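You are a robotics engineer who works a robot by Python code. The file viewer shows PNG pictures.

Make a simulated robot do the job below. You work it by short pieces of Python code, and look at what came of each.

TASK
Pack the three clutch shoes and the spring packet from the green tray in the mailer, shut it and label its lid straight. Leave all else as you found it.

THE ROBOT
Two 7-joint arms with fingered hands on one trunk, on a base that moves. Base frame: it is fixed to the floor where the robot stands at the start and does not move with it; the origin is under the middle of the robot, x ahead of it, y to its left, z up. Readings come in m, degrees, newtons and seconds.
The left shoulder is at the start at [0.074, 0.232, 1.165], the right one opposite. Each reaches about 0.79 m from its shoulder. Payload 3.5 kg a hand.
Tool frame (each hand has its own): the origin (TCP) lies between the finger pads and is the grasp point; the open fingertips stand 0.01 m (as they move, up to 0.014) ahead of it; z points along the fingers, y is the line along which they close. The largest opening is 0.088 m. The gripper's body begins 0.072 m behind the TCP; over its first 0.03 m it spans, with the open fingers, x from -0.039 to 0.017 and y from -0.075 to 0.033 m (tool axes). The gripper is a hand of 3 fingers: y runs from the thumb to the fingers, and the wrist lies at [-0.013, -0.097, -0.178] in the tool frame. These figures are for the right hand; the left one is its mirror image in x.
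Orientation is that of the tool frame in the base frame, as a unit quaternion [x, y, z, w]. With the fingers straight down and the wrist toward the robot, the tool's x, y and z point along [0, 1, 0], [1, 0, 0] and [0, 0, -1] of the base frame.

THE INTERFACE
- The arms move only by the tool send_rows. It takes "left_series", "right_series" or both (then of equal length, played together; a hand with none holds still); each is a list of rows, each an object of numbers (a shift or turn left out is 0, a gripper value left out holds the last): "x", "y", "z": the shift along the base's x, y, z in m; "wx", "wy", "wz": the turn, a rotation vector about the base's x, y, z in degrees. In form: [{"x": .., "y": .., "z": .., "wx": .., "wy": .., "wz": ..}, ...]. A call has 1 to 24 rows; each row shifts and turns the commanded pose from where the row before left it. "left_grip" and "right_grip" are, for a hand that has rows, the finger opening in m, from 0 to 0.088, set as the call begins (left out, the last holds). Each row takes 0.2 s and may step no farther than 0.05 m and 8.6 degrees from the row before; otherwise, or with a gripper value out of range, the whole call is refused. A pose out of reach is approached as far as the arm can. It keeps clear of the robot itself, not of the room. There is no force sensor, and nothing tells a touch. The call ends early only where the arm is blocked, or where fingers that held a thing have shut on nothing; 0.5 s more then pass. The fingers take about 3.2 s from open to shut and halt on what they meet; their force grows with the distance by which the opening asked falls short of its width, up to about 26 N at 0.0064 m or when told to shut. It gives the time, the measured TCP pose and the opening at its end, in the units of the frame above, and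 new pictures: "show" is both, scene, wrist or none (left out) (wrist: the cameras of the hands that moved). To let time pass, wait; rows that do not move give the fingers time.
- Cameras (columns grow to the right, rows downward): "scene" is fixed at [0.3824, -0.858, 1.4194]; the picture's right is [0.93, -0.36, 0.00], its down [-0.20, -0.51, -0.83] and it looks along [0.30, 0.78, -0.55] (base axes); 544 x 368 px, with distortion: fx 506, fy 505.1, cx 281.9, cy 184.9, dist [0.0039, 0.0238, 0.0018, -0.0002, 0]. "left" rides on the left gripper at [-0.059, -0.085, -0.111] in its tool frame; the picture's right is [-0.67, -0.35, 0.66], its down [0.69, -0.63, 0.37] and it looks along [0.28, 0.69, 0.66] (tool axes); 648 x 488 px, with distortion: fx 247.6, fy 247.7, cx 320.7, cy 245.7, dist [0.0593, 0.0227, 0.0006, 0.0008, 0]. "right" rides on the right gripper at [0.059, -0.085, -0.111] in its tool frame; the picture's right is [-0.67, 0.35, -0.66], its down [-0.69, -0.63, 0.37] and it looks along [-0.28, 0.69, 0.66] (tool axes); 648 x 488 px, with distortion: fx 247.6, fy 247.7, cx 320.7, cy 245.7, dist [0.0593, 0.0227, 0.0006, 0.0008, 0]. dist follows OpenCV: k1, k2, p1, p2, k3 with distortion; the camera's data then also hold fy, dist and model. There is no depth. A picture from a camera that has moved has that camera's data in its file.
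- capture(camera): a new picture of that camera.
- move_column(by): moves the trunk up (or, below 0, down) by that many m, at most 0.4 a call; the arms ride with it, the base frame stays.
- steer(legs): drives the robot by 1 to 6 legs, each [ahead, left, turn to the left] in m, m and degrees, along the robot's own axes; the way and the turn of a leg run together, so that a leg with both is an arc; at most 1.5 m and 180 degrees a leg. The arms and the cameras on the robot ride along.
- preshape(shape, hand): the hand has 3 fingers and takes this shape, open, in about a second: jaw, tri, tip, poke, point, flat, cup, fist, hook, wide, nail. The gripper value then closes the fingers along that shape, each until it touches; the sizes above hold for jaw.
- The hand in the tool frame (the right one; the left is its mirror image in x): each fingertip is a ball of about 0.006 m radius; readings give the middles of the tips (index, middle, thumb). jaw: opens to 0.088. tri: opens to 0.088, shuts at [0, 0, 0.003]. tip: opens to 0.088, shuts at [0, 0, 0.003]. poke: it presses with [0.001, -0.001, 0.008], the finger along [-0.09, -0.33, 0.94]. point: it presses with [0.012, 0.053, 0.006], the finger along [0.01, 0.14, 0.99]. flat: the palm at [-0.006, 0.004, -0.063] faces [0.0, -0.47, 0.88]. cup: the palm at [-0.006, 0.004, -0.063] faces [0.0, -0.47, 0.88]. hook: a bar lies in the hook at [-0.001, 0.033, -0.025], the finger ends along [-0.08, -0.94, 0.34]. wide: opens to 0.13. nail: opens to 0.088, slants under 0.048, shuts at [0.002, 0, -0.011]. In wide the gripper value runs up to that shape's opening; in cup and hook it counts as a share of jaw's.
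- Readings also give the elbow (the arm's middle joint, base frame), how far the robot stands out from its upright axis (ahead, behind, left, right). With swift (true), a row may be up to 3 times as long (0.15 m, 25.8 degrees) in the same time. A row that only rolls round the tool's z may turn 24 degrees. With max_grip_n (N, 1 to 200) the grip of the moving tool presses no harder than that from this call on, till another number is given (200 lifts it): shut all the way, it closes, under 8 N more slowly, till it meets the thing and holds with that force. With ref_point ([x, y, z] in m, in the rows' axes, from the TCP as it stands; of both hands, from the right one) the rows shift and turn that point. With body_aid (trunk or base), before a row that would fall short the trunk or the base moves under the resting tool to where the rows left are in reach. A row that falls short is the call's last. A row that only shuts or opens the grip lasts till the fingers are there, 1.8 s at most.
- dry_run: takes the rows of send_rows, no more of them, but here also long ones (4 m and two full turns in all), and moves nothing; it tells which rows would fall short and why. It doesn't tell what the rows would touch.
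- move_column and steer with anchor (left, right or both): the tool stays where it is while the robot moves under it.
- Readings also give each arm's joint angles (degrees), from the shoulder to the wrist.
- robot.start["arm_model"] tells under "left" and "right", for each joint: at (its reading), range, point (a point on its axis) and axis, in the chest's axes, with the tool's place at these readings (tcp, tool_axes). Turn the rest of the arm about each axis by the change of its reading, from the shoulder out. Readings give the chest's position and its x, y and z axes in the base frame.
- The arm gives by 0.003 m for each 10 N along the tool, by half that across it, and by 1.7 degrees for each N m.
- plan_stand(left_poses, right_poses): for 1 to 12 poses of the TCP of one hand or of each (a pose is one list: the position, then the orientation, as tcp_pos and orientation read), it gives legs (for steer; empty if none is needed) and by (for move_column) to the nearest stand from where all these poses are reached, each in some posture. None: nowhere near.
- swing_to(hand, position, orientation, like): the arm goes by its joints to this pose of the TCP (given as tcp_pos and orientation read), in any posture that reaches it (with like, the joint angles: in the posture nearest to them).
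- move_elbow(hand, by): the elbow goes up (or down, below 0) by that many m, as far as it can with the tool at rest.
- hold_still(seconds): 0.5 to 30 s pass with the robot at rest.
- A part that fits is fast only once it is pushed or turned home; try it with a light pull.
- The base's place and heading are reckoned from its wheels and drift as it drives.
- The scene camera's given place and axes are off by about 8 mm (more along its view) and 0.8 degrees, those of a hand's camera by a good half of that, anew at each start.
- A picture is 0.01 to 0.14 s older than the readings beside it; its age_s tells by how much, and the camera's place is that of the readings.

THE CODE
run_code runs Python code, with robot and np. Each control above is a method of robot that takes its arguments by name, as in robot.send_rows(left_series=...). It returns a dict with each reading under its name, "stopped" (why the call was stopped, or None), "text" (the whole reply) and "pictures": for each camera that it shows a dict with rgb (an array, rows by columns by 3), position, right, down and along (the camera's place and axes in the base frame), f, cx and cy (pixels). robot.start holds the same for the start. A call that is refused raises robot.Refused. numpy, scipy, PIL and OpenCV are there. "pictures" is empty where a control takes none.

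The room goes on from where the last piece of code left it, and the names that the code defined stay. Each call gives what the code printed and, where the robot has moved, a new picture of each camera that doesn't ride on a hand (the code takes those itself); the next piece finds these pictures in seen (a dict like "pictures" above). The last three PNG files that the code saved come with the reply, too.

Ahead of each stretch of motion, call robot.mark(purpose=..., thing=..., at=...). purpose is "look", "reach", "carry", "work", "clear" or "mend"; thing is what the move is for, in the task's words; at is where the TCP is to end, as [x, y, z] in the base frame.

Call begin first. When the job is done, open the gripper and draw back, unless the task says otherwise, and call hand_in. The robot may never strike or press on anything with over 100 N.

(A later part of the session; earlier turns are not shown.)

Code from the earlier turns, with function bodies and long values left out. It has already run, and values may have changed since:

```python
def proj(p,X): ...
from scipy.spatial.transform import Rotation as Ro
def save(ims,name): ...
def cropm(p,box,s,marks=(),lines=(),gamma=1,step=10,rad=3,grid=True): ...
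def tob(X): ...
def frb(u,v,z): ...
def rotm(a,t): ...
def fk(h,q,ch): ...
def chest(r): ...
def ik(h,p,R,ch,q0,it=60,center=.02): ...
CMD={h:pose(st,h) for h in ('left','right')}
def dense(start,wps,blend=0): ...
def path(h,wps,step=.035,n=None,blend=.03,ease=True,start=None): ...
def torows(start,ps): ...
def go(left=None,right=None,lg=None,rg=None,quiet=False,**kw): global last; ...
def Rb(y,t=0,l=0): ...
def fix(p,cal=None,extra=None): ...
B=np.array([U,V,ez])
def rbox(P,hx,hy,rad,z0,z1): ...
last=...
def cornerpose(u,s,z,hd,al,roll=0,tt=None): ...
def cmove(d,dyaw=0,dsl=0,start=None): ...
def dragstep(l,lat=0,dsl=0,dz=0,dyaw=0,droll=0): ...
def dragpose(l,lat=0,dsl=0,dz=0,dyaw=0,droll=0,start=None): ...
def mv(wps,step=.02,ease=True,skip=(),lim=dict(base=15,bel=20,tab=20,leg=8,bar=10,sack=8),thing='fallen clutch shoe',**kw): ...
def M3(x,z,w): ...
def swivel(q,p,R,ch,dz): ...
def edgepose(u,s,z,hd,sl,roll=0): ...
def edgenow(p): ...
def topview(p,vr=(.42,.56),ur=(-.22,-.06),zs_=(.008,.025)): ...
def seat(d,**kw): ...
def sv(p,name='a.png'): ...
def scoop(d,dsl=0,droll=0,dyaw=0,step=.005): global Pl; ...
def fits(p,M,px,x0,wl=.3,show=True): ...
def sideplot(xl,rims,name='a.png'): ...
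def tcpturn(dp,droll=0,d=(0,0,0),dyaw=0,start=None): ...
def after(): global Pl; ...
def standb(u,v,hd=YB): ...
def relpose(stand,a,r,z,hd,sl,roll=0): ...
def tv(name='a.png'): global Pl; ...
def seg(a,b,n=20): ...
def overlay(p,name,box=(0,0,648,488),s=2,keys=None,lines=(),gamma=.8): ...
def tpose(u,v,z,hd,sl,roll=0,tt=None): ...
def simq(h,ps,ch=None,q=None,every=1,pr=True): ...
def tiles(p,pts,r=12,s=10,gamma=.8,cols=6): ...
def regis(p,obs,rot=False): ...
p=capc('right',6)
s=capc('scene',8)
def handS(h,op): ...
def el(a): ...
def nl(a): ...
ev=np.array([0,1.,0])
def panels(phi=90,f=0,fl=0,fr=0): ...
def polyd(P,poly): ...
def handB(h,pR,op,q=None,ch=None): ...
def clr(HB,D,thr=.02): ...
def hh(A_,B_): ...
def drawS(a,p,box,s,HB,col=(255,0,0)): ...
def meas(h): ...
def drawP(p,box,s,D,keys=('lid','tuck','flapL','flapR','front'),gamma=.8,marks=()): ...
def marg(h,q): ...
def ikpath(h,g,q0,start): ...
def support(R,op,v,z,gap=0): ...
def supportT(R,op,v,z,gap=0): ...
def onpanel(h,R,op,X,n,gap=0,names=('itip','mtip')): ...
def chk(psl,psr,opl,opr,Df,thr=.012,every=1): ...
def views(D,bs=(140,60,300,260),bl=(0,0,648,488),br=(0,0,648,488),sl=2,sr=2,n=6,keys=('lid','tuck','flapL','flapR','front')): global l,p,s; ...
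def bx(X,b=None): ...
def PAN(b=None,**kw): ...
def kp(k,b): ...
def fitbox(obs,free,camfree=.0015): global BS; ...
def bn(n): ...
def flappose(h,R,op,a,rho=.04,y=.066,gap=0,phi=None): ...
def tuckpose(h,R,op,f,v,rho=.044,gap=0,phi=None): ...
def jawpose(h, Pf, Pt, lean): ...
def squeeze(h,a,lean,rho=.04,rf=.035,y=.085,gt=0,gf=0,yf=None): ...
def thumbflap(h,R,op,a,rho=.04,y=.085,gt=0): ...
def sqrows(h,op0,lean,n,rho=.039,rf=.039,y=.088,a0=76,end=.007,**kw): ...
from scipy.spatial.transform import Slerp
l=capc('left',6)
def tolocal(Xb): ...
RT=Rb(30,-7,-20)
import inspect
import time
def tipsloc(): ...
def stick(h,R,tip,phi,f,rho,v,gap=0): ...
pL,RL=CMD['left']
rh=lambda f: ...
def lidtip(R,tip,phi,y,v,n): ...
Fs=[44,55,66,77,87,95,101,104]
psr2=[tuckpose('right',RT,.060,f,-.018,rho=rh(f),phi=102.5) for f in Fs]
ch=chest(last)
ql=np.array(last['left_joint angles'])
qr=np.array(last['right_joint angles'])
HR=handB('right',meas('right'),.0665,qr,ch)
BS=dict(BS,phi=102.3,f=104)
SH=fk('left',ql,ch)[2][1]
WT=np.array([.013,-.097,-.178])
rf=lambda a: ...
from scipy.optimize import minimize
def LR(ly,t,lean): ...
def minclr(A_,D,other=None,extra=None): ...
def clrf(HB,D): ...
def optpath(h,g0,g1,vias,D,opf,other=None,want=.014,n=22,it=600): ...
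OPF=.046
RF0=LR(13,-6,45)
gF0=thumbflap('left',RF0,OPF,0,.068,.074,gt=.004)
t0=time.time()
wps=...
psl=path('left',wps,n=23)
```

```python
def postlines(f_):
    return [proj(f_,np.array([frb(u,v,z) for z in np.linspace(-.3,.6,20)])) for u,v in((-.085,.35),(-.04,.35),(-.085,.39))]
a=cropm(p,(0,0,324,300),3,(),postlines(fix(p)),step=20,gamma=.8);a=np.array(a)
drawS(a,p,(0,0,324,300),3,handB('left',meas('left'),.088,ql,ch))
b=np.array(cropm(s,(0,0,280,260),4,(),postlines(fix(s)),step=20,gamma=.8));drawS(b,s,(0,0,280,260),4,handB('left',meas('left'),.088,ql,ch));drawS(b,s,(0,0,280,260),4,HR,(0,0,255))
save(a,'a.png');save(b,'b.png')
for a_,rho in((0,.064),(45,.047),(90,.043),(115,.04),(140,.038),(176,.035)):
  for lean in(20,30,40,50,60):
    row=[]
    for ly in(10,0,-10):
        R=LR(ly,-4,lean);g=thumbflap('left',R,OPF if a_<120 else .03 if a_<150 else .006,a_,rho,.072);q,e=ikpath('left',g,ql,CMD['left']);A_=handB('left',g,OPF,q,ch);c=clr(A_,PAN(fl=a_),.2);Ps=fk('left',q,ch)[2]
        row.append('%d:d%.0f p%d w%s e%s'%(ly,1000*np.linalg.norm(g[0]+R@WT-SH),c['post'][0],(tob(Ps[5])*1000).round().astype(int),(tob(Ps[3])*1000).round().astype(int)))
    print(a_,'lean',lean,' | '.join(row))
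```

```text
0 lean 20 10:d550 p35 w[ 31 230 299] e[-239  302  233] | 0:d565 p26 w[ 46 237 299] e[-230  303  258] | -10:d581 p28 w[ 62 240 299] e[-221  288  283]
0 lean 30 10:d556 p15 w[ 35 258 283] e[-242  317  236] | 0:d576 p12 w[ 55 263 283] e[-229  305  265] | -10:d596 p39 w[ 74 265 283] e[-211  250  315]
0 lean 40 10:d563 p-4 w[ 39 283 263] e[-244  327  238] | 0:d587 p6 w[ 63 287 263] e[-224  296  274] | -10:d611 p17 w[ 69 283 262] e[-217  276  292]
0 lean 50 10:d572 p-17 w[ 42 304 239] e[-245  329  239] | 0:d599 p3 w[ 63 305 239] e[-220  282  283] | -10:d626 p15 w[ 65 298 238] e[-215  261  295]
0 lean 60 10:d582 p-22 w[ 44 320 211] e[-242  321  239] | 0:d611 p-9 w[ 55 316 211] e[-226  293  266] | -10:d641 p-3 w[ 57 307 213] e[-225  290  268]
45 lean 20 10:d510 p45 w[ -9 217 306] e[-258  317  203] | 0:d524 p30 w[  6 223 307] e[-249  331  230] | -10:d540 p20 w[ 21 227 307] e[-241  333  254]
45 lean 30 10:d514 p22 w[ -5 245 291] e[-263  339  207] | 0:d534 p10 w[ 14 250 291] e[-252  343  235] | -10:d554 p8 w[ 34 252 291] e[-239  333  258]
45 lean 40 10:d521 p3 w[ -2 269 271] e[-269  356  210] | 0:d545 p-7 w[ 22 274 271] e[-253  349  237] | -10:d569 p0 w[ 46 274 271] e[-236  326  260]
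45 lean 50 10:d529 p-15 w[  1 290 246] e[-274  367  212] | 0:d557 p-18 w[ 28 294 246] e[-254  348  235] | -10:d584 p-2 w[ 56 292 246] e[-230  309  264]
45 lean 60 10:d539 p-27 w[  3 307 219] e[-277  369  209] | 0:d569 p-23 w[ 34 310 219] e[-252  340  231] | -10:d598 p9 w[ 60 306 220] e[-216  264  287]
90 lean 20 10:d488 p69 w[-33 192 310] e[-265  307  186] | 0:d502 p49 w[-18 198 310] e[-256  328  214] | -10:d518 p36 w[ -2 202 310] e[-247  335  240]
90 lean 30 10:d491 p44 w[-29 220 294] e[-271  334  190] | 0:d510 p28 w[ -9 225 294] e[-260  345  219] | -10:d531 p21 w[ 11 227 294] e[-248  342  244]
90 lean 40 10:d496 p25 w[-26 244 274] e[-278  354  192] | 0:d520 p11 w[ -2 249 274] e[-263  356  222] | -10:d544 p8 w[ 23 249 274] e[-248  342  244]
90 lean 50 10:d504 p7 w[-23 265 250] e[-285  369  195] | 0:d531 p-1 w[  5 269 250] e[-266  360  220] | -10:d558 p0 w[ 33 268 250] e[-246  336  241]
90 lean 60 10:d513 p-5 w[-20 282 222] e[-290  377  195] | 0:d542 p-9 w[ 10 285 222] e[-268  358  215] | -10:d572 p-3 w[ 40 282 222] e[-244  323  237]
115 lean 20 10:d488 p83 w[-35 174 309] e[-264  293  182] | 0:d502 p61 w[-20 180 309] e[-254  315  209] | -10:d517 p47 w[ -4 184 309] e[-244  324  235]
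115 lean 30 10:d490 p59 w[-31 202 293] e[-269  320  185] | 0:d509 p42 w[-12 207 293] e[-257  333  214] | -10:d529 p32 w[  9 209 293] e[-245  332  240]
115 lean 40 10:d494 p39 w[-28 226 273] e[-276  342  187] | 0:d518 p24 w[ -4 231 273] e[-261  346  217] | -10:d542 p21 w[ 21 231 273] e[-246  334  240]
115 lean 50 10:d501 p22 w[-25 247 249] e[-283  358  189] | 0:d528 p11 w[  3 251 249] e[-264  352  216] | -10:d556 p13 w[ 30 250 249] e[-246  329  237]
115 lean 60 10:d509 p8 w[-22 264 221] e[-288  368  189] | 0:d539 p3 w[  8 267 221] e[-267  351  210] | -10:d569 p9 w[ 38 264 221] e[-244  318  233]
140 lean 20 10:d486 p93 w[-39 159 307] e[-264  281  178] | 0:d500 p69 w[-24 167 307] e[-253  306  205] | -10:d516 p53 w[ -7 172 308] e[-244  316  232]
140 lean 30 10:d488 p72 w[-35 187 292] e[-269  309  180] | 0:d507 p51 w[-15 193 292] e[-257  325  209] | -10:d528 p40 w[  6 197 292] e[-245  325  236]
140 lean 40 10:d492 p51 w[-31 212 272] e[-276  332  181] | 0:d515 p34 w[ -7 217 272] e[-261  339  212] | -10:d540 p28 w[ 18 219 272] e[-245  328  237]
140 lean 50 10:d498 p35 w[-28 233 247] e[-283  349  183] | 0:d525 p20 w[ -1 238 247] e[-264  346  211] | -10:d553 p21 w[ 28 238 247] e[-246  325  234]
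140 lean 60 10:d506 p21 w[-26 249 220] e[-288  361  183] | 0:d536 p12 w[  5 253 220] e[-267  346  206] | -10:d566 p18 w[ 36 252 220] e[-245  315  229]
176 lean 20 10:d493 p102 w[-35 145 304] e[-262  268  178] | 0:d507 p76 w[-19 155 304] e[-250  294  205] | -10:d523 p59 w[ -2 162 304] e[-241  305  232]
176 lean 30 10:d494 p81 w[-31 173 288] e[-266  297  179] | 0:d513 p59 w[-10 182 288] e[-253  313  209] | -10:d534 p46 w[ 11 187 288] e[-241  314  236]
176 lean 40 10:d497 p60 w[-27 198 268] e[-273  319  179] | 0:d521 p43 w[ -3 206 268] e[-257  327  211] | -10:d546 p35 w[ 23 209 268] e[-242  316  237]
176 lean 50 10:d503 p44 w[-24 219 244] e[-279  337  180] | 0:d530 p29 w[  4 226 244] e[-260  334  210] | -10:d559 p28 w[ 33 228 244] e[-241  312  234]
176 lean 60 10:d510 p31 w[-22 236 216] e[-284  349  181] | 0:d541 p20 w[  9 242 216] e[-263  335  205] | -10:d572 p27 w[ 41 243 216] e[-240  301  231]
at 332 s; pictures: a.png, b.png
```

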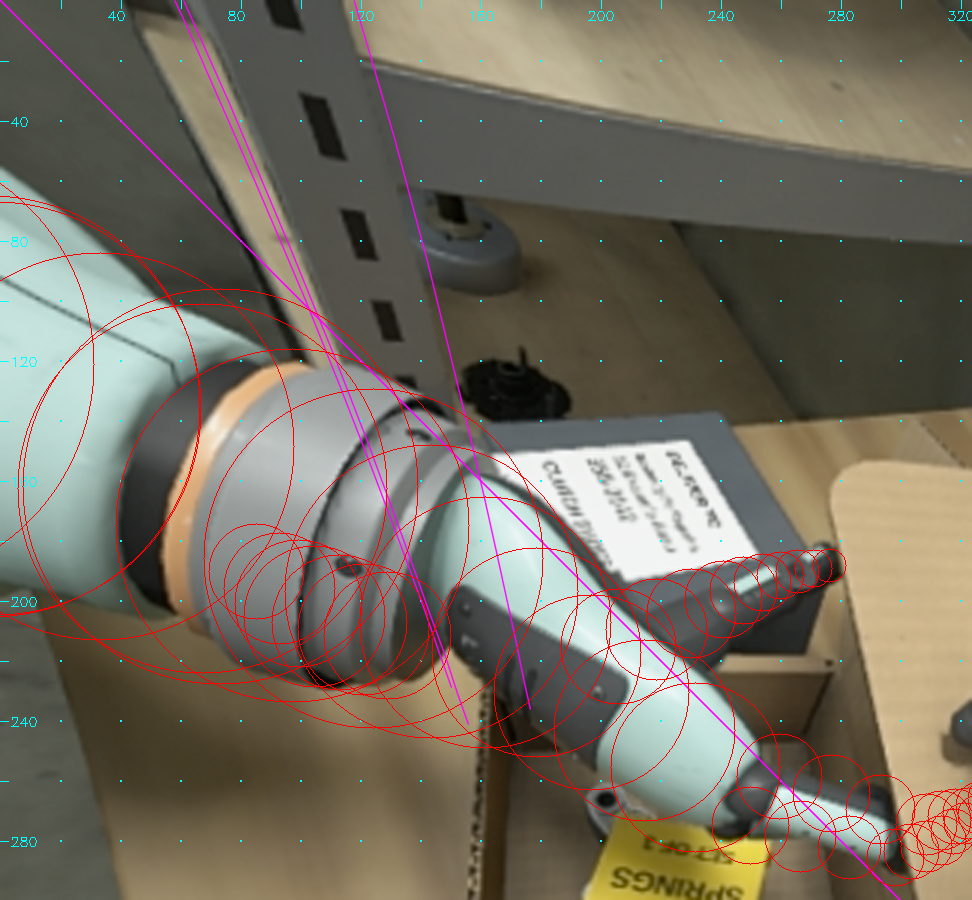

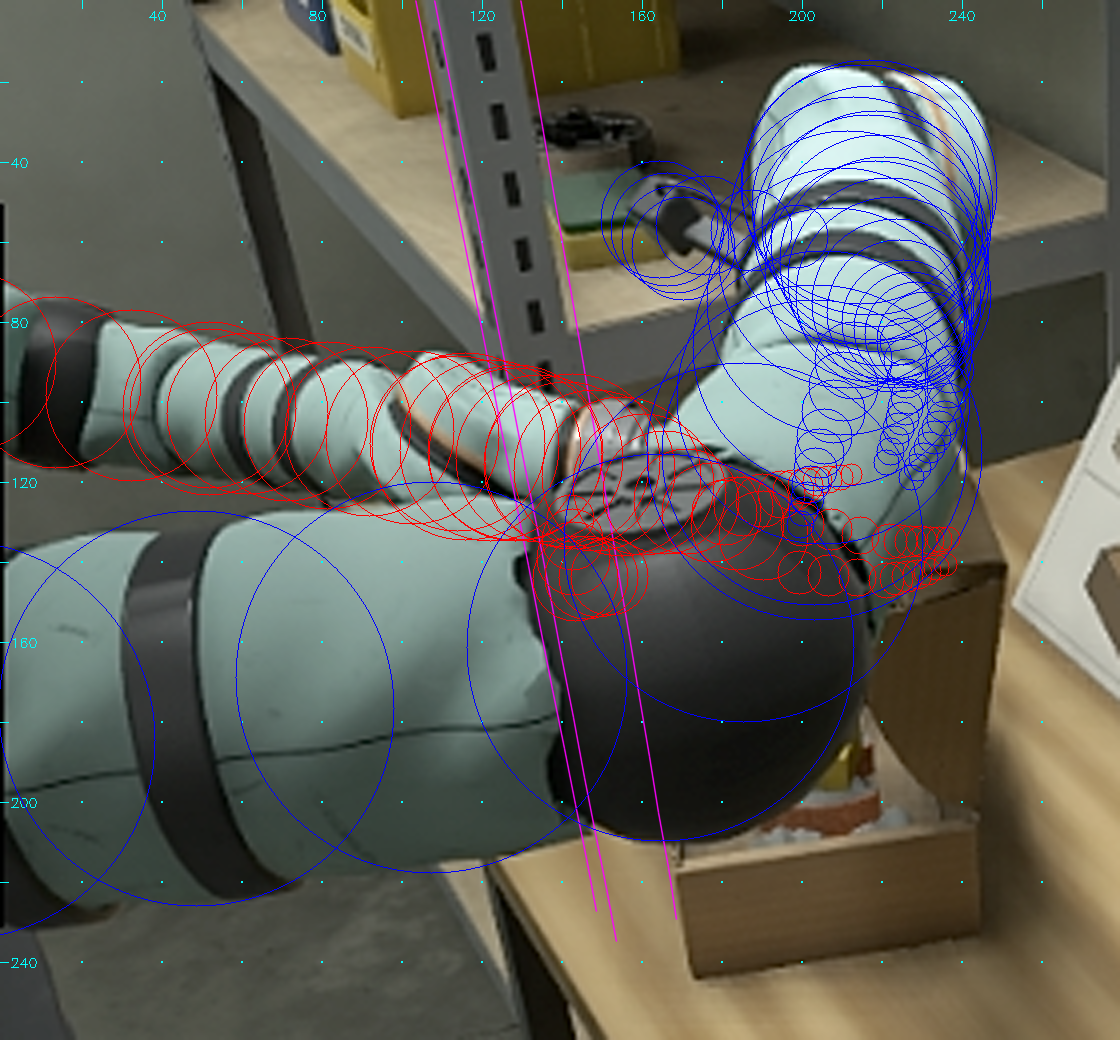

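```python
def LK(ly,k,lean): return rotm(bn(ev)@B,np.radians(k))@LR(ly,0,lean)
AK=[0,45,90,115,140,178]
def RFa(a): return LK(np.interp(a,AK,[10,9,2,1,1,1]),np.interp(a,AK,[5,6,8,9,10,10]),np.interp(a,AK,[20,22,31,39,46,52]))
rf=lambda a:.047-.0058*np.radians(max(0,a-45))
YF=.064
src=inspect.getsource(optpath).replace("+20*max(0,.29-dd)","+20*max(0,.29-dd)+20*max(0,tob(g[0]+g[1]@W)[1]-.235)");exec(src)
gF0=thumbflap('left',RFa(0),OPF,0,.062,YF+.004,gt=.004);print(tob(gF0[0]),np.linalg.norm(gF0[0]+gF0[1]@WT-SH),clr(handB('left',gF0,OPF),PAN()))
wps=optpath('left',CMD['left'],gF0,[(-.065,.07,.153,.1),(-.02,.143,.215,.5),(.075,.152,.22,.85)],PAN(),lambda t:max(OPF,.088-.13*t),HR,want=.016)
psl=path('left',wps,n=20)
def chk1(h,ps,op,Df,other,thr=.035,q=None,pr=True):
    ch=chest(last);q=np.array(last[h+'_joint angles']) if q is None else q
    for i,g in enumerate(ps):
        q,e=ik(h,*g,ch,q);A_=handB(h,g,op(i) if callable(op) else op,q,ch);c=clr(A_,Df(i) if callable(Df) else Df,thr);Ps=fk(h,q,ch)[2]
        if pr: print(i,(tob(g[0])*1000).round().astype(int),'d',round(np.linalg.norm(Ps[5]-Ps[1])*1000),c,'hh',hh(A_,other(i) if callable(other) else other)[0],'' if e<.001 else round(e,3))
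    print(q.round(),'elbow',tob(Ps[3]).round(3));return q
def dry(psl=None,psr=None):
    k={}
    if psl:k['left_series']=torows(CMD['left'],psl[:24])
    if psr:k['right_series']=torows(CMD['right'],psr[:24])
    t=robot.dry_run(**k)['text'];print(t.split('\n')[0] if t.startswith('every') else t)
    for ser in k.values(): print('max step',max(np.linalg.norm([r_[a] for a in 'xyz']) for r_ in ser).round(3),max(np.linalg.norm([r_['w'+a] for a in 'xyz']) for r_ in ser).round(1))
q=chk1('left',psl,lambda i:max(OPF,.088-.0055*(i+1)),PAN(),HR,thr=.045);dry(psl)
As=[8,25,42,58,74,88,100,110,116]
psF=[thumbflap('left',RFa(a),OPF,a,rf(a)+(.003 if a<10 else 0),YF) for a in As]
q=chk1('left',psF,OPF,lambda i:PAN(fl=As[i]),HR,q=q,thr=.045)
```

```text
[0.10678441 0.14219434 0.12488272] 0.5542422436962312 {'flapL': (6, 't0')}
0.934 0.786 [[-0.043  0.106  0.144  0.139]
 [-0.032  0.137  0.179  0.603]
 [ 0.104  0.156  0.195  0.885]]
0 [ -3  54 149] d 380 {'lid': (15, 'itip'), 'tuck': (6, 'm2'), 'front': (42, 'ctip'), 'sideL': (43, 'ctip'), 'disp': (39, 'ctip')} hh 23 
1 [-23  80 146] d 356 {'lid': (39, 'mtip'), 'tuck': (13, 'm1')} hh 41 
2 [-37 100 145] d 338 {'tuck': (22, 'm0')} hh 61 
3 [-42 109 148] d 330 {'tuck': (24, 'm0')} hh 70 
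4 [-40 113 152] d 329 {'tuck': (20, 'm0')} hh 71 
5 [-39 116 156] d 329 {'tuck': (17, 'm0')} hh 73 
6 [-38 120 160] d 330 {'tuck': (15, 'm0')} hh 75 
7 [-37 123 164] d 333 {'tuck': (16, 'm0')} hh 77 
8 [-35 127 168] d 337 {'tuck': (17, 'm0')} hh 80 
9 [-34 130 172] d 342 {'tuck': (17, 'i1')} hh 84 
10 [-33 134 176] d 348 {'tuck': (18, 'i0')} hh 89 
11 [-24 137 179] d 361 {'tuck': (16, 'i0')} hh 94 
12 [ -3 141 183] d 389 {'lid': (45, 'i1'), 'tuck': (18, 'i0'), 'flapL': (40, 'mtip')} hh 102 
13 [ 22 145 186] d 420 {'lid': (34, 'i0'), 'tuck': (31, 'i0'), 'flapL': (21, 'itip')} hh 113 
14 [ 47 148 189] d 453 {'lid': (39, 'i0'), 'tuck': (44, 'i0'), 'flapL': (16, 'itip')} hh 130 
15 [ 73 152 192] d 486 {'flapL': (32, 'itip'), 'post': (41, 'arm')} hh 131 
16 [ 95 154 190] d 516 {'flapL': (26, 'ttip'), 'post': (34, 'arm')} hh 133 
17 [105 151 171] d 534 {'flapL': (13, 'ttip'), 'post': (34, 'arm')} hh 128 
18 [106 145 139] d 545 {'flapL': (7, 't0'), 'post': (38, 'arm')} hh 119 
19 [107 142 125] d 550 {'flapL': (6, 't0'), 'post': (40, 'arm')} hh 116 
[ 69.  26. -20.  53.  74. -84.  42.] elbow [-0.237  0.296  0.236]
every row is in reach
max step 0.033 6.5
0 [ 92 135 123] d 537 {'lid': (43, 'ttip'), 'flapL': (-5, 't1'), 'post': (42, 'arm')} hh 108 
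1 [ 78 134 126] d 525 {'lid': (40, 'ttip'), 'flapL': (-4, 't1'), 'post': (41, 'arm')} hh 109 
2 [ 64 132 128] d 514 {'lid': (40, 'ttip'), 'flapL': (-2, 't1'), 'post': (40, 'arm')} hh 110 
3 [ 53 125 130] d 509 {'lid': (32, 'itip'), 'tuck': (39, 't2'), 'flapL': (0, 'ttip'), 'post': (39, 'arm')} hh 113 
4 [ 44 115 131] d 508 {'lid': (18, 'itip'), 'tuck': (31, 't2'), 'flapL': (0, 'ttip'), 'post': (39, 'arm')} hh 114 
5 [ 39 105 131] d 511 {'lid': (9, 'itip'), 'tuck': (24, 't2'), 'flapL': (0, 'ttip'), 'post': (41, 'arm')} hh 112 
6 [ 36  96 130] d 513 {'lid': (8, 'itip'), 'tuck': (19, 't2'), 'flapL': (0, 'ttip'), 'post': (42, 'arm')} hh 112 
7 [ 36  89 130] d 517 {'lid': (10, 'itip'), 'tuck': (15, 't2'), 'flapL': (0, 'ttip'), 'post': (43, 'arm')} hh 111 
8 [ 36  85 129] d 519 {'lid': (11, 'itip'), 'tuck': (13, 't2'), 'flapL': (0, 'ttip'), 'post': (43, 'arm')} hh 108 
[ 60.  26. -16.  68.  93. -89.  50.] elbow [-0.262  0.312  0.193]
at 332 s; pictures: scene
```

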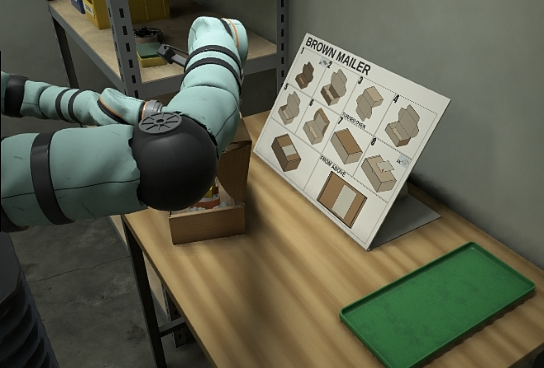

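```python
sl=Slerp([0,1],Ro.from_matrix([CMD['left'][1],gF0[1]]))
wps=[(frb(*v[:3]),sl(v[3]).as_matrix()) for v in [(-.048,.095,.146,.12),(-.022,.152,.192,.54),(.10,.157,.20,.87)]]+[gF0]
psl=path('left',wps,n=19);opf=lambda i:max(OPF,.088-.0055*(i+1))
q=chk1('left',psl,opf,PAN(),HR,thr=.03);dry(psl)
def minc(h,ps,op,Df,keys=None,i0=0):
    ch=chest(last);q=np.array(last[h+'_joint angles']);m={}
    for i,g in enumerate(ps):
        q,e=ik(h,*g,ch,q,center=0);c=clr(handB(h,g,op(i+i0) if callable(op) else op,q,ch),Df(i+i0) if callable(Df) else Df,1)
        for k,v in c.items(): m[k]=min(m.get(k,999),v[0])
    return m
m=minc('left',psl[1:-2],opf,PAN(),i0=1);print(m)
assert min(m.values())>=11
pr0=CMD['right'];psr=[(pr0[0]-np.array([0,0,min(.0025,.00125*(i+1))]),pr0[1]) for i in range(13)]
robot.mark(purpose='reach',thing="mailer's left dust flap",at=gF0[0].round(4).tolist())
go(psl[:13],psr,lg=OPF)
m=minc('left',psl[13:],OPF,PAN());print(m)
assert m['post']>=15
go(psl[13:])
views(PAN());tipsloc();print(last['right_fingertips'],last['left_fingertips'],((meas('right')[0]-CMD['right'][0])*1000).round(1))
```

```text
0 [ -5  52 149] d 379 {'lid': (17, 'itip'), 'tuck': (6, 'm2')} hh 24 
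1 [-30  77 147] d 351 {'tuck': (15, 'm1')} hh 42 
2 [-44  95 148] d 332 {'tuck': (23, 'mtip')} hh 59 
3 [-44 105 154] d 327 {'tuck': (20, 'mtip')} hh 65 
4 [-40 112 160] d 327 {'tuck': (15, 'mtip')} hh 69 
5 [-37 120 166] d 328 {'tuck': (12, 'mtip')} hh 73 
6 [-33 127 172] d 331 {'tuck': (16, 'mtip')} hh 79 
7 [-30 135 178] d 336 {'tuck': (19, 'i0')} hh 86 
8 [-26 143 184] d 342 {'tuck': (22, 'i0')} hh 94 
9 [-21 149 190] d 352 {'tuck': (28, 'i0')} hh 102 
10 [ -6 153 193] d 373 {} hh 108 
11 [ 14 153 194] d 400 {} hh 114 
12 [ 36 154 196] d 430 {'flapL': (26, 'itip')} hh 125 
13 [ 56 155 197] d 459 {'flapL': (28, 'itip')} hh 140 
14 [ 77 156 198] d 488 {} hh 136 
15 [ 95 156 194] d 514 {'post': (30, 'arm')} hh 135 
16 [103 151 172] d 531 {'flapL': (13, 'ttip')} hh 128 
17 [105 145 140] d 544 {'flapL': (6, 'ttip')} hh 119 
18 [107 142 125] d 550 {'flapL': (6, 't0')} hh 116 
[ 70.  27. -22.  54.  76. -83.  43.] elbow [-0.236  0.3    0.239]
every row is in reach
max step 0.034 7.2
{'lid': 44, 'tuck': 12, 'flapL': 13, 'flapR': 93, 'front': 69, 'sideL': 69, 'sideR': 130, 'disp': 63, 'post': 32, 'shelf': 98, 'table': 91, 'card': 78}
t 334.7 stopped None
left [0.5843 0.1276 1.0004] box [ 35.7 153.  196.1] err mm [ 0.3 -1.3  0.3] deg [-0.2  0.1  0. ] open 0.0458 q [57.4, 39.0, -22.4, 98.7, 68.2, -90.6, 38.7] elbow [0.2327, 0.2809, 1.0142]
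right [ 0.5447 -0.0672  1.0079] box [-41.8 -30.  203.6] err mm [-1.7 -0.1  3. ] deg [ 0.3 -0.2  0.1] open 0.0682 q [90.6, 50.5, -69.1, 91.6, 110.7, -66.0, 53.4] elbow [0.4203, -0.4346, 1.1695]
{'lid': 50, 'tuck': 55, 'flapL': 6, 'flapR': 220, 'front': 168, 'sideL': 78, 'sideR': 262, 'disp': 51, 'post': 31, 'shelf': 84, 'table': 111, 'card': 48}
t 336.3 stopped None
left [0.6567 0.1308 0.929 ] box [107.3 141.7 124.7] err mm [ 0.6 -0.3 -0.2] deg [-0.1 -0.   0.2] open 0.0458 q [68.7, 27.2, -20.6, 56.0, 75.0, -84.8, 44.2] elbow [0.2834, 0.2171, 1.0398]
left i [0.0832 0.1634 0.1202] lid y,n 0.0754 0.0702 tuck rho,n -0.0554 -0.0681
left m [0.0802 0.1768 0.1156] lid y,n 0.0703 0.0683 tuck rho,n -0.0523 -0.0725
left t [0.0255 0.1579 0.1236] lid y,n 0.0664 0.0132 tuck rho,n 0.0021 -0.063
right i [-0.0161 -0.011   0.197 ] lid y,n 0.1293 -0.0431 tuck rho,n 0.0415 0.0117
right m [-0.0066 -0.0201  0.193 ] lid y,n 0.1274 -0.033 tuck rho,n 0.0322 0.0074
right t [-0.0624 -0.0743  0.2054] lid y,n 0.1276 -0.0901 tuck rho,n 0.0875 0.0214
[[0.0051, 0.0391, 0.0043], [-0.0086, 0.0385, 0.0036], [0.0008, -0.0396, 0.0029]] [[-0.0053, 0.0294, 0.004], [0.0091, 0.0293, 0.0038], [-0.0002, -0.0284, 0.0039]] [-2.   0.1  2.9]
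at 336 s; pictures: scene, a.png, b.png, c.png
```

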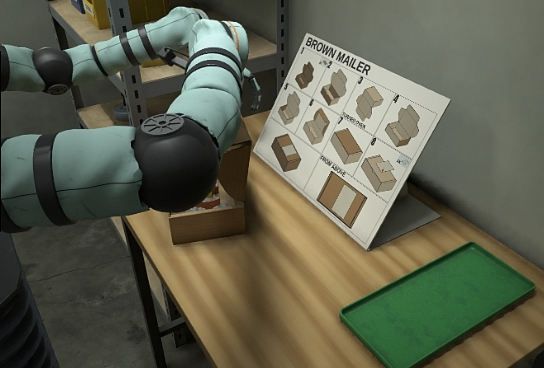

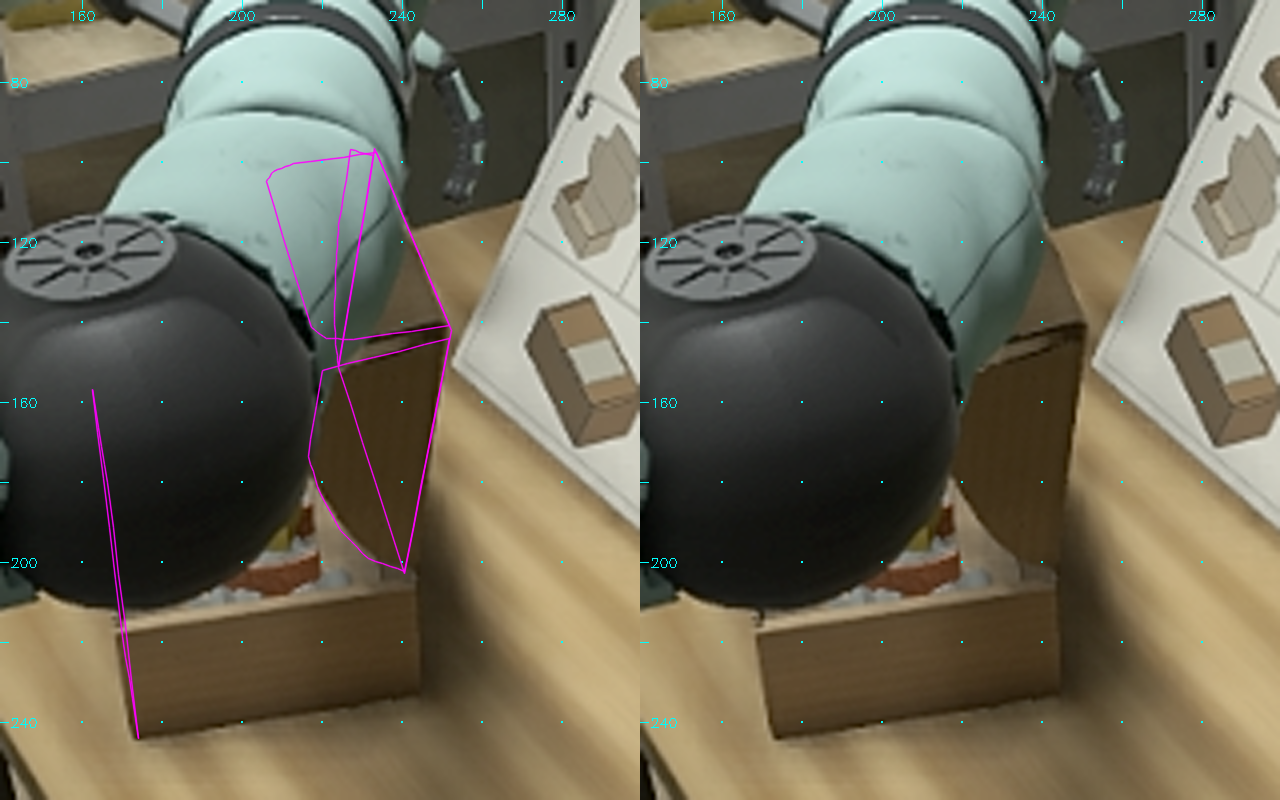

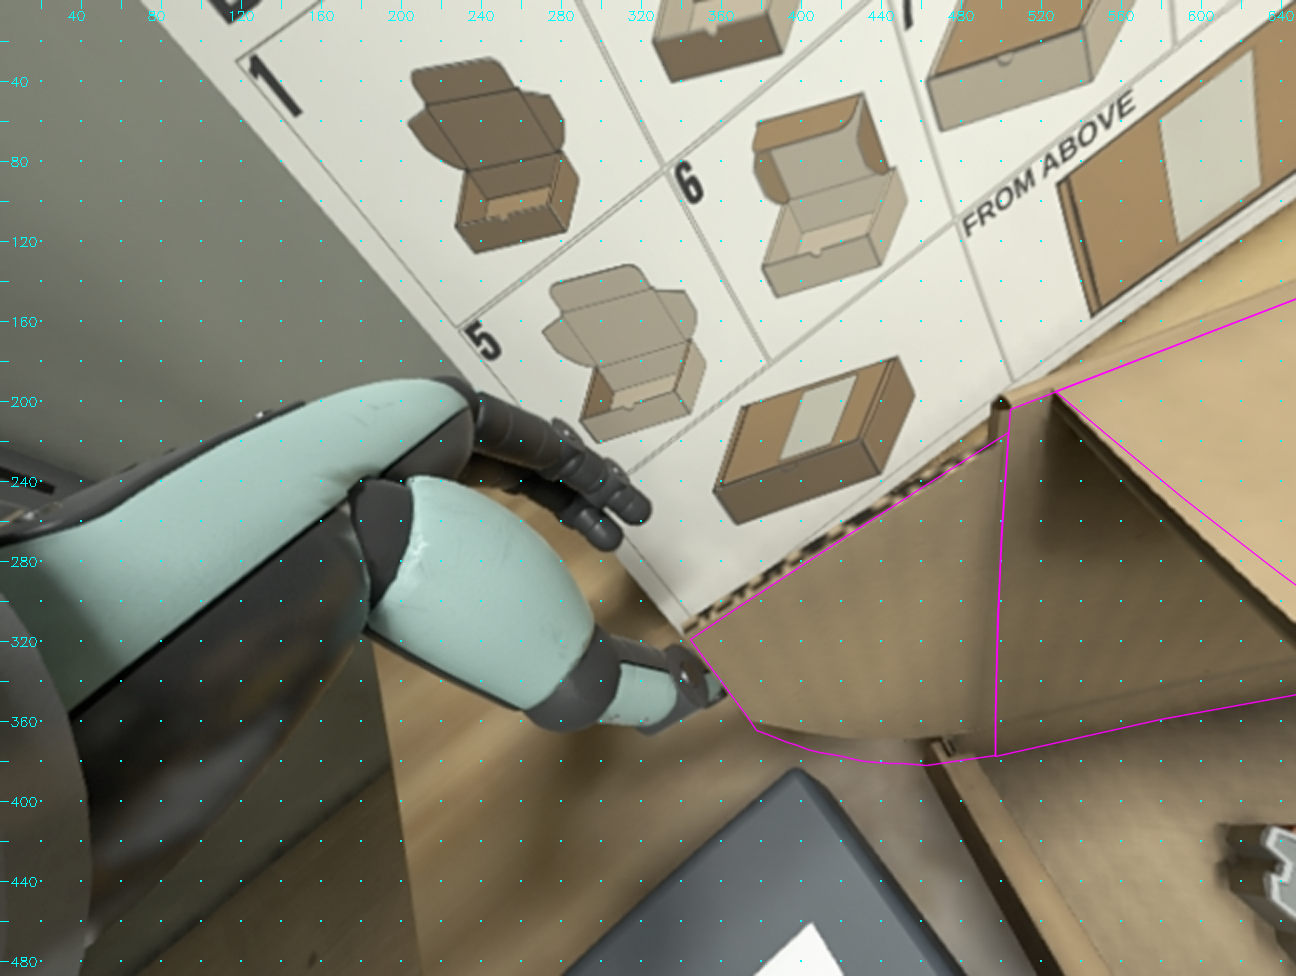

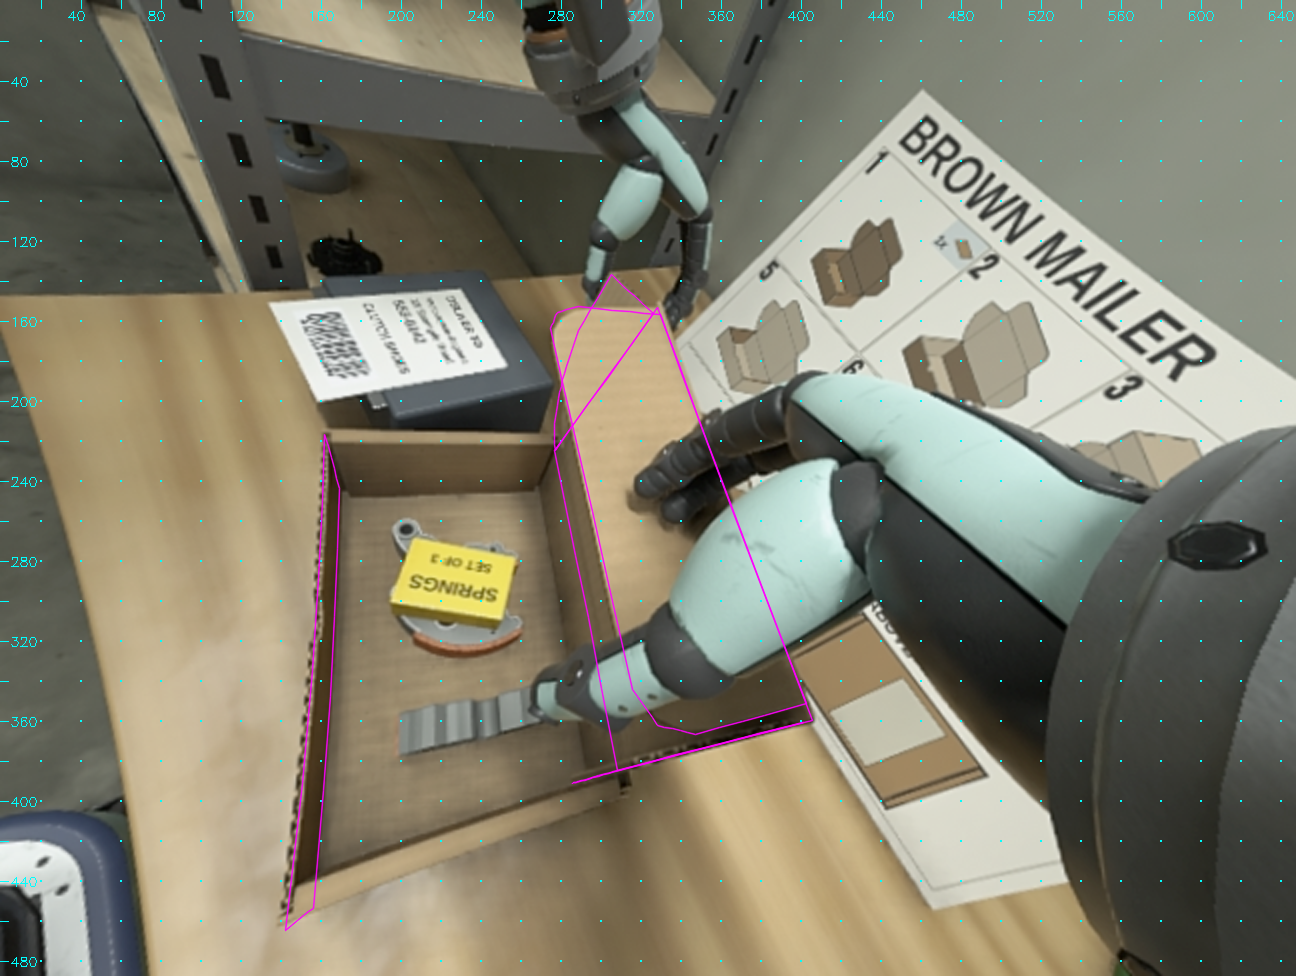

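```python
lcard=l;p_before=p;s_before=s
print(minc('left',psF,OPF,lambda i:PAN(fl=As[i])))
robot.mark(purpose='work',thing="mailer's left dust flap",at=psF[5][0].round(4).tolist())
go(psF[:6])
BS=dict(BS,fl=As[5])
views(PAN());tipsloc();print(last['right_fingertips'],last['left_fingertips'],((meas('right')[0]-CMD['right'][0])*1000).round(1))
```

```text
{'lid': 8, 'tuck': 13, 'flapL': -5, 'flapR': 173, 'front': 118, 'sideL': 57, 'sideR': 190, 'disp': 45, 'post': 38, 'shelf': 71, 'table': 109, 'card': 60}
t 338.0 stopped None
left [0.5981 0.0822 0.9361] box [ 40.2 105.8 131.8] err mm [1.2 1.2 1. ] deg [ 0.1 -0.   0. ] open 0.048 q [60.1, 28.7, -18.1, 72.8, 88.2, -92.9, 52.1] elbow [0.259, 0.234, 0.9992]
left i [0.0299 0.1041 0.127 ] lid y,n 0.0707 0.0167 tuck rho,n -0.0024 -0.0597
left m [0.0283 0.1166 0.12  ] lid y,n 0.0635 0.0167 tuck rho,n -0.0006 -0.0666
left t [-0.0292  0.1057  0.1334] lid y,n 0.0644 -0.0424 tuck rho,n 0.0565 -0.0515
right i [-0.0162 -0.0109  0.197 ] lid y,n 0.1293 -0.0432 tuck rho,n 0.0416 0.0117
right m [-0.0067 -0.0201  0.1931] lid y,n 0.1274 -0.0332 tuck rho,n 0.0323 0.0075
right t [-0.0625 -0.0742  0.2056] lid y,n 0.1278 -0.0903 tuck rho,n 0.0876 0.0216
[[0.0051, 0.0391, 0.0043], [-0.0086, 0.0385, 0.0036], [0.0008, -0.0396, 0.0029]] [[-0.0053, 0.0294, 0.004], [0.0091, 0.0293, 0.0038], [-0.001, -0.0299, 0.0035]] [-2.1  0.2  3. ]
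at 338 s; pictures: scene, a.png, b.png, c.png
```

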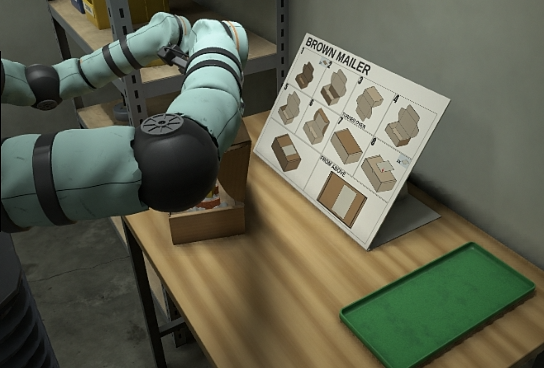

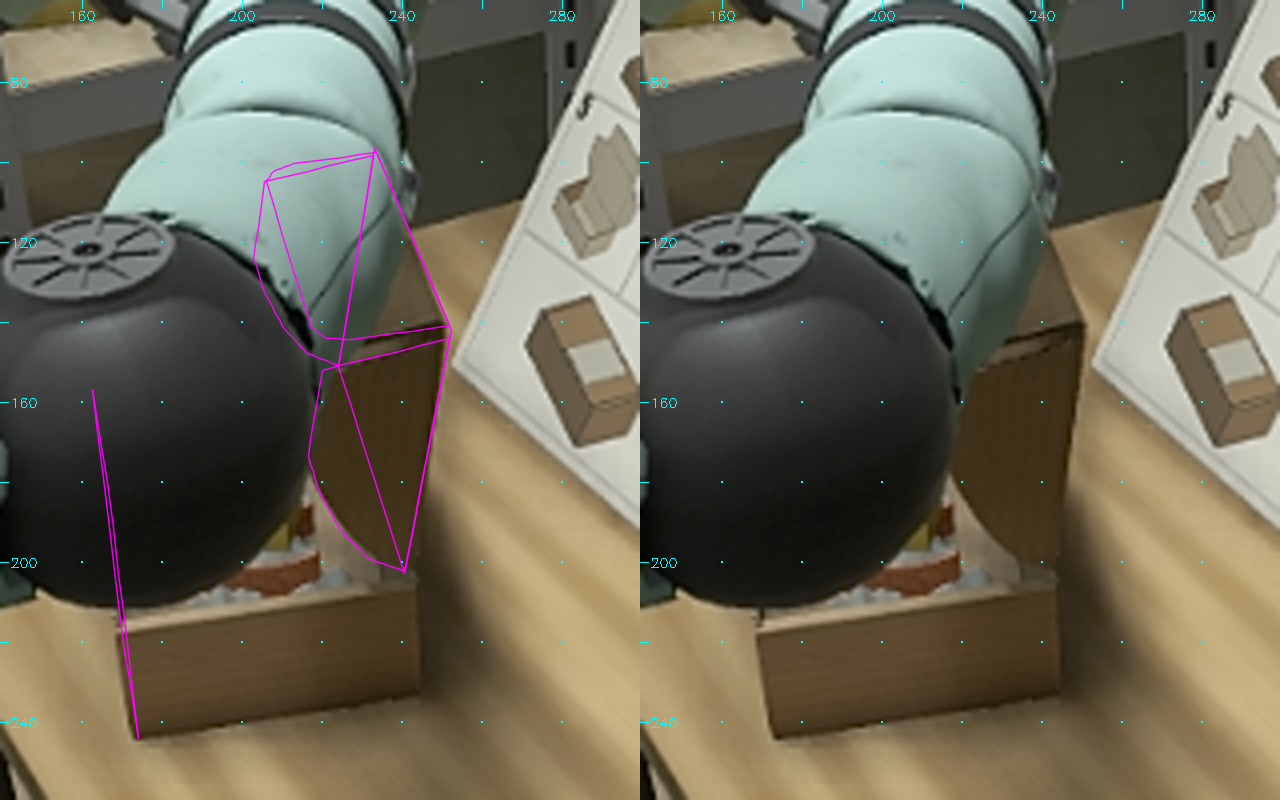

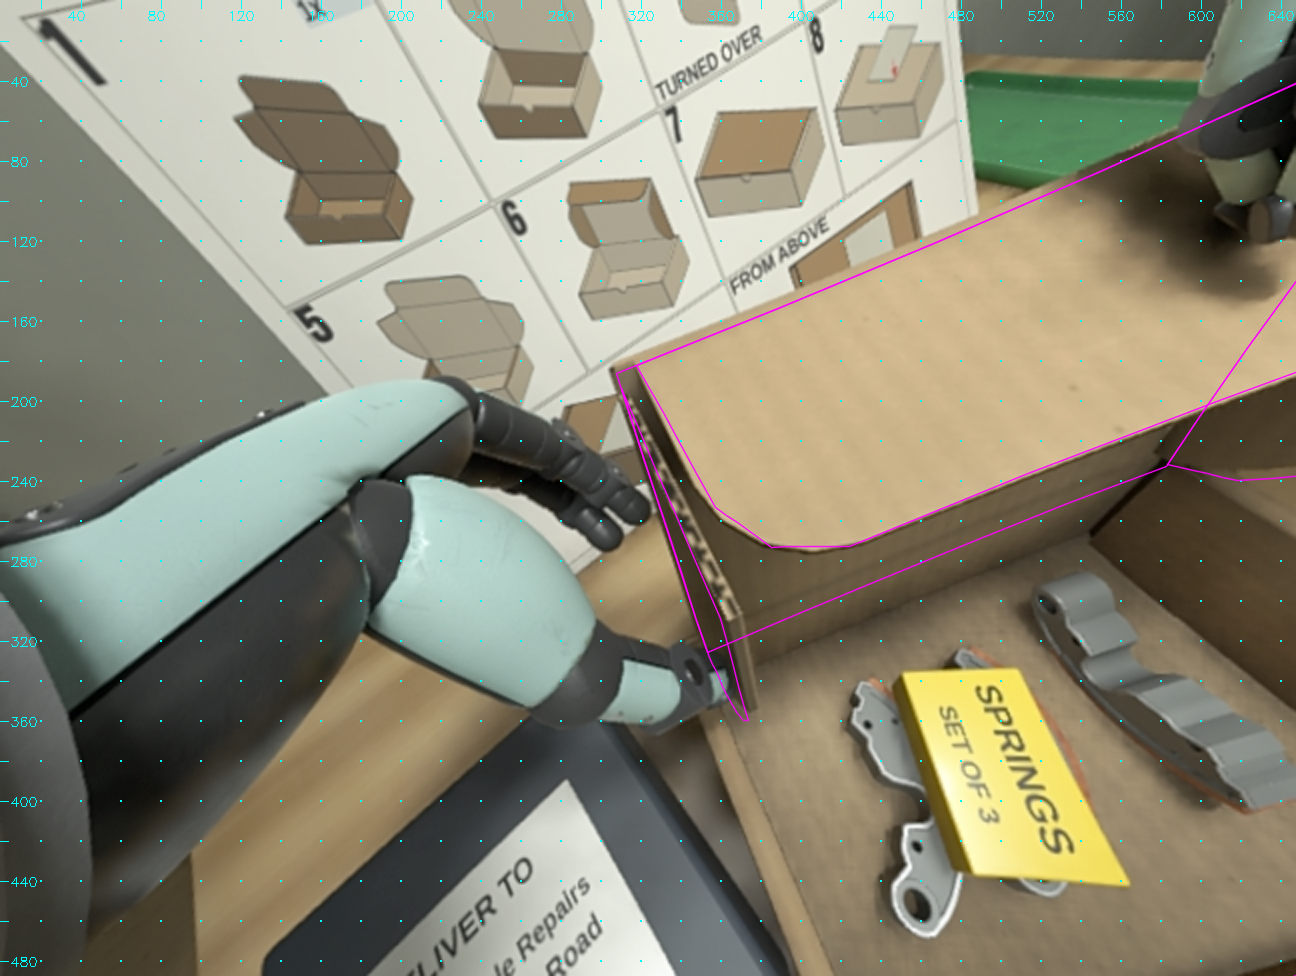

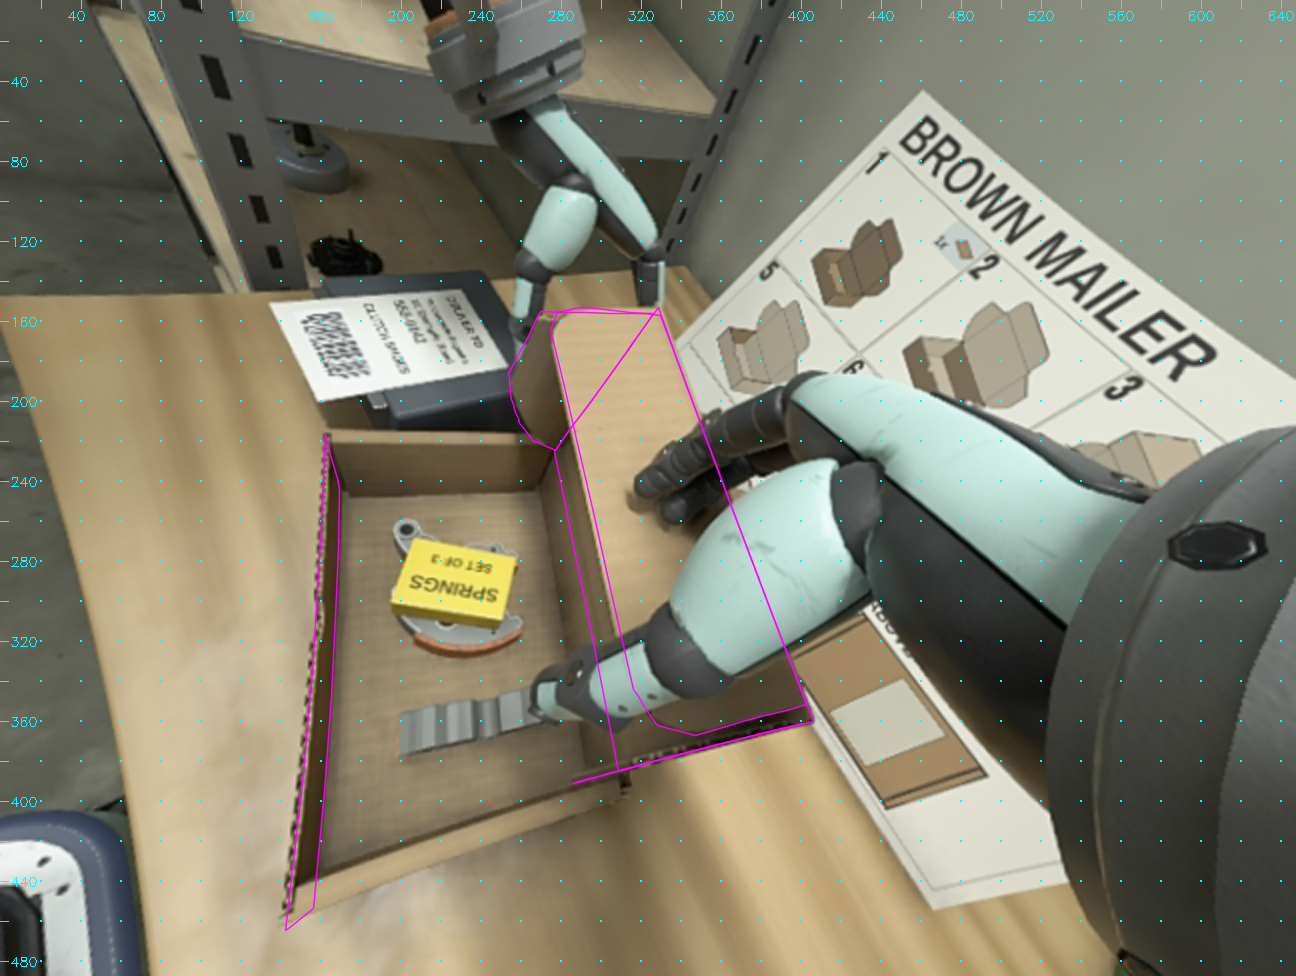

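```python
A2=[103,117,130,142,153,163,171,176];O2=[.0415,.036,.0305,.025,.0195,.014,.009,.006]
psS=[thumbflap('left',RFa(a),o,a,rf(a),YF) for a,o in zip(A2,O2)];psS+=[psS[-1]];A2+=[176];O2+=[.006]
HR=handB('right',meas('right'),.0665,np.array(last['right_joint angles']),chest(last))
chk1('left',psS,lambda i:O2[i],lambda i:PAN(fl=A2[i]),HR,thr=.045);dry(psS)
m=minc('left',psS,lambda i:O2[i],lambda i:PAN(fl=A2[i]));print(m)
assert m['post']>=20 and m['tuck']>=0 and m['lid']>=-2
robot.mark(purpose='work',thing="mailer's left dust flap",at=psS[-1][0].round(4).tolist())
go(psS,lg=0,max_grip_n=21)
BS=dict(BS,fl=176)
views(PAN());tipsloc();print(last['right_fingertips'],last['left_fingertips'],((meas('right')[0]-CMD['right'][0])*1000).round(1))
```

```text
0 [ 34  95 131] d 512 {'lid': (4, 'itip'), 'tuck': (18, 't2'), 'flapL': (0, 'ttip'), 'post': (41, 'arm')} hh 112 
1 [ 31  85 130] d 514 {'lid': (2, 'itip'), 'tuck': (13, 't2'), 'flapL': (0, 'ttip'), 'post': (42, 'arm')} hh 105 
2 [ 30  78 129] d 517 {'lid': (1, 'itip'), 'tuck': (9, 't2'), 'flapL': (0, 'ttip'), 'post': (44, 'arm')} hh 99 
3 [ 31  72 128] d 520 {'lid': (1, 'itip'), 'tuck': (8, 't2'), 'flapL': (0, 'ttip')} hh 96 
4 [ 32  67 128] d 523 {'lid': (1, 'itip'), 'tuck': (7, 't2'), 'flapL': (0, 'ttip')} hh 93 
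5 [ 34  63 127] d 526 {'lid': (1, 'itip'), 'tuck': (7, 't2'), 'flapL': (0, 'ttip')} hh 92 
6 [ 36  62 126] d 528 {'lid': (1, 'itip'), 'tuck': (8, 't2'), 'flapL': (0, 'ttip')} hh 93 
7 [ 37  61 126] d 530 {'lid': (1, 'itip'), 'tuck': (8, 't2'), 'flapL': (0, 'ttip')} hh 93 
8 [ 37  61 126] d 530 {'lid': (1, 'itip'), 'tuck': (8, 't2'), 'flapL': (0, 'ttip')} hh 93 
[ 58.  23. -14.  63.  97. -84.  48.] elbow [-0.265  0.299  0.181]
every row is in reach
max step 0.011 4.7
{'lid': 1, 'tuck': 7, 'flapL': 0, 'flapR': 150, 'front': 119, 'sideL': 55, 'sideR': 168, 'disp': 59, 'post': 42, 'shelf': 66, 'table': 109, 'card': 106}
t 340.3 stopped None
left [0.6049 0.0379 0.9296] box [ 38.1  61.  125.3] err mm [ 0.9  0.6 -0.5] deg [ 0.  -0.  -0.1] open 0.0175 q [57.7, 22.5, -12.5, 64.9, 96.3, -85.3, 48.7] elbow [0.2585, 0.2095, 0.9841]
left i [0.0213 0.0621 0.1267] lid y,n 0.0685 0.0084 tuck rho,n 0.0063 -0.0597
left m [0.0226 0.0704 0.1147] lid y,n 0.0571 0.0122 tuck rho,n 0.0053 -0.0718
left t [0.0017 0.0651 0.127 ] lid y,n 0.0647 -0.0109 tuck rho,n 0.0258 -0.0588
right i [-0.0155 -0.0115  0.197 ] lid y,n 0.1294 -0.0426 tuck rho,n 0.041 0.0116
right m [-0.0061 -0.0206  0.193 ] lid y,n 0.1275 -0.0325 tuck rho,n 0.0317 0.0074
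right t [-0.062  -0.0746  0.2052] lid y,n 0.1276 -0.0897 tuck rho,n 0.0872 0.0213
[[0.0051, 0.0391, 0.0043], [-0.0086, 0.0385, 0.0036], [0.0008, -0.0396, 0.0029]] [[-0.0049, 0.0084, 0.0016], [0.0093, 0.0119, 0.0023], [-0.0005, -0.0109, 0.0009]] [-1.6 -0.4  2.8]
at 341 s; pictures: scene, a.png, b.png, c.png
```

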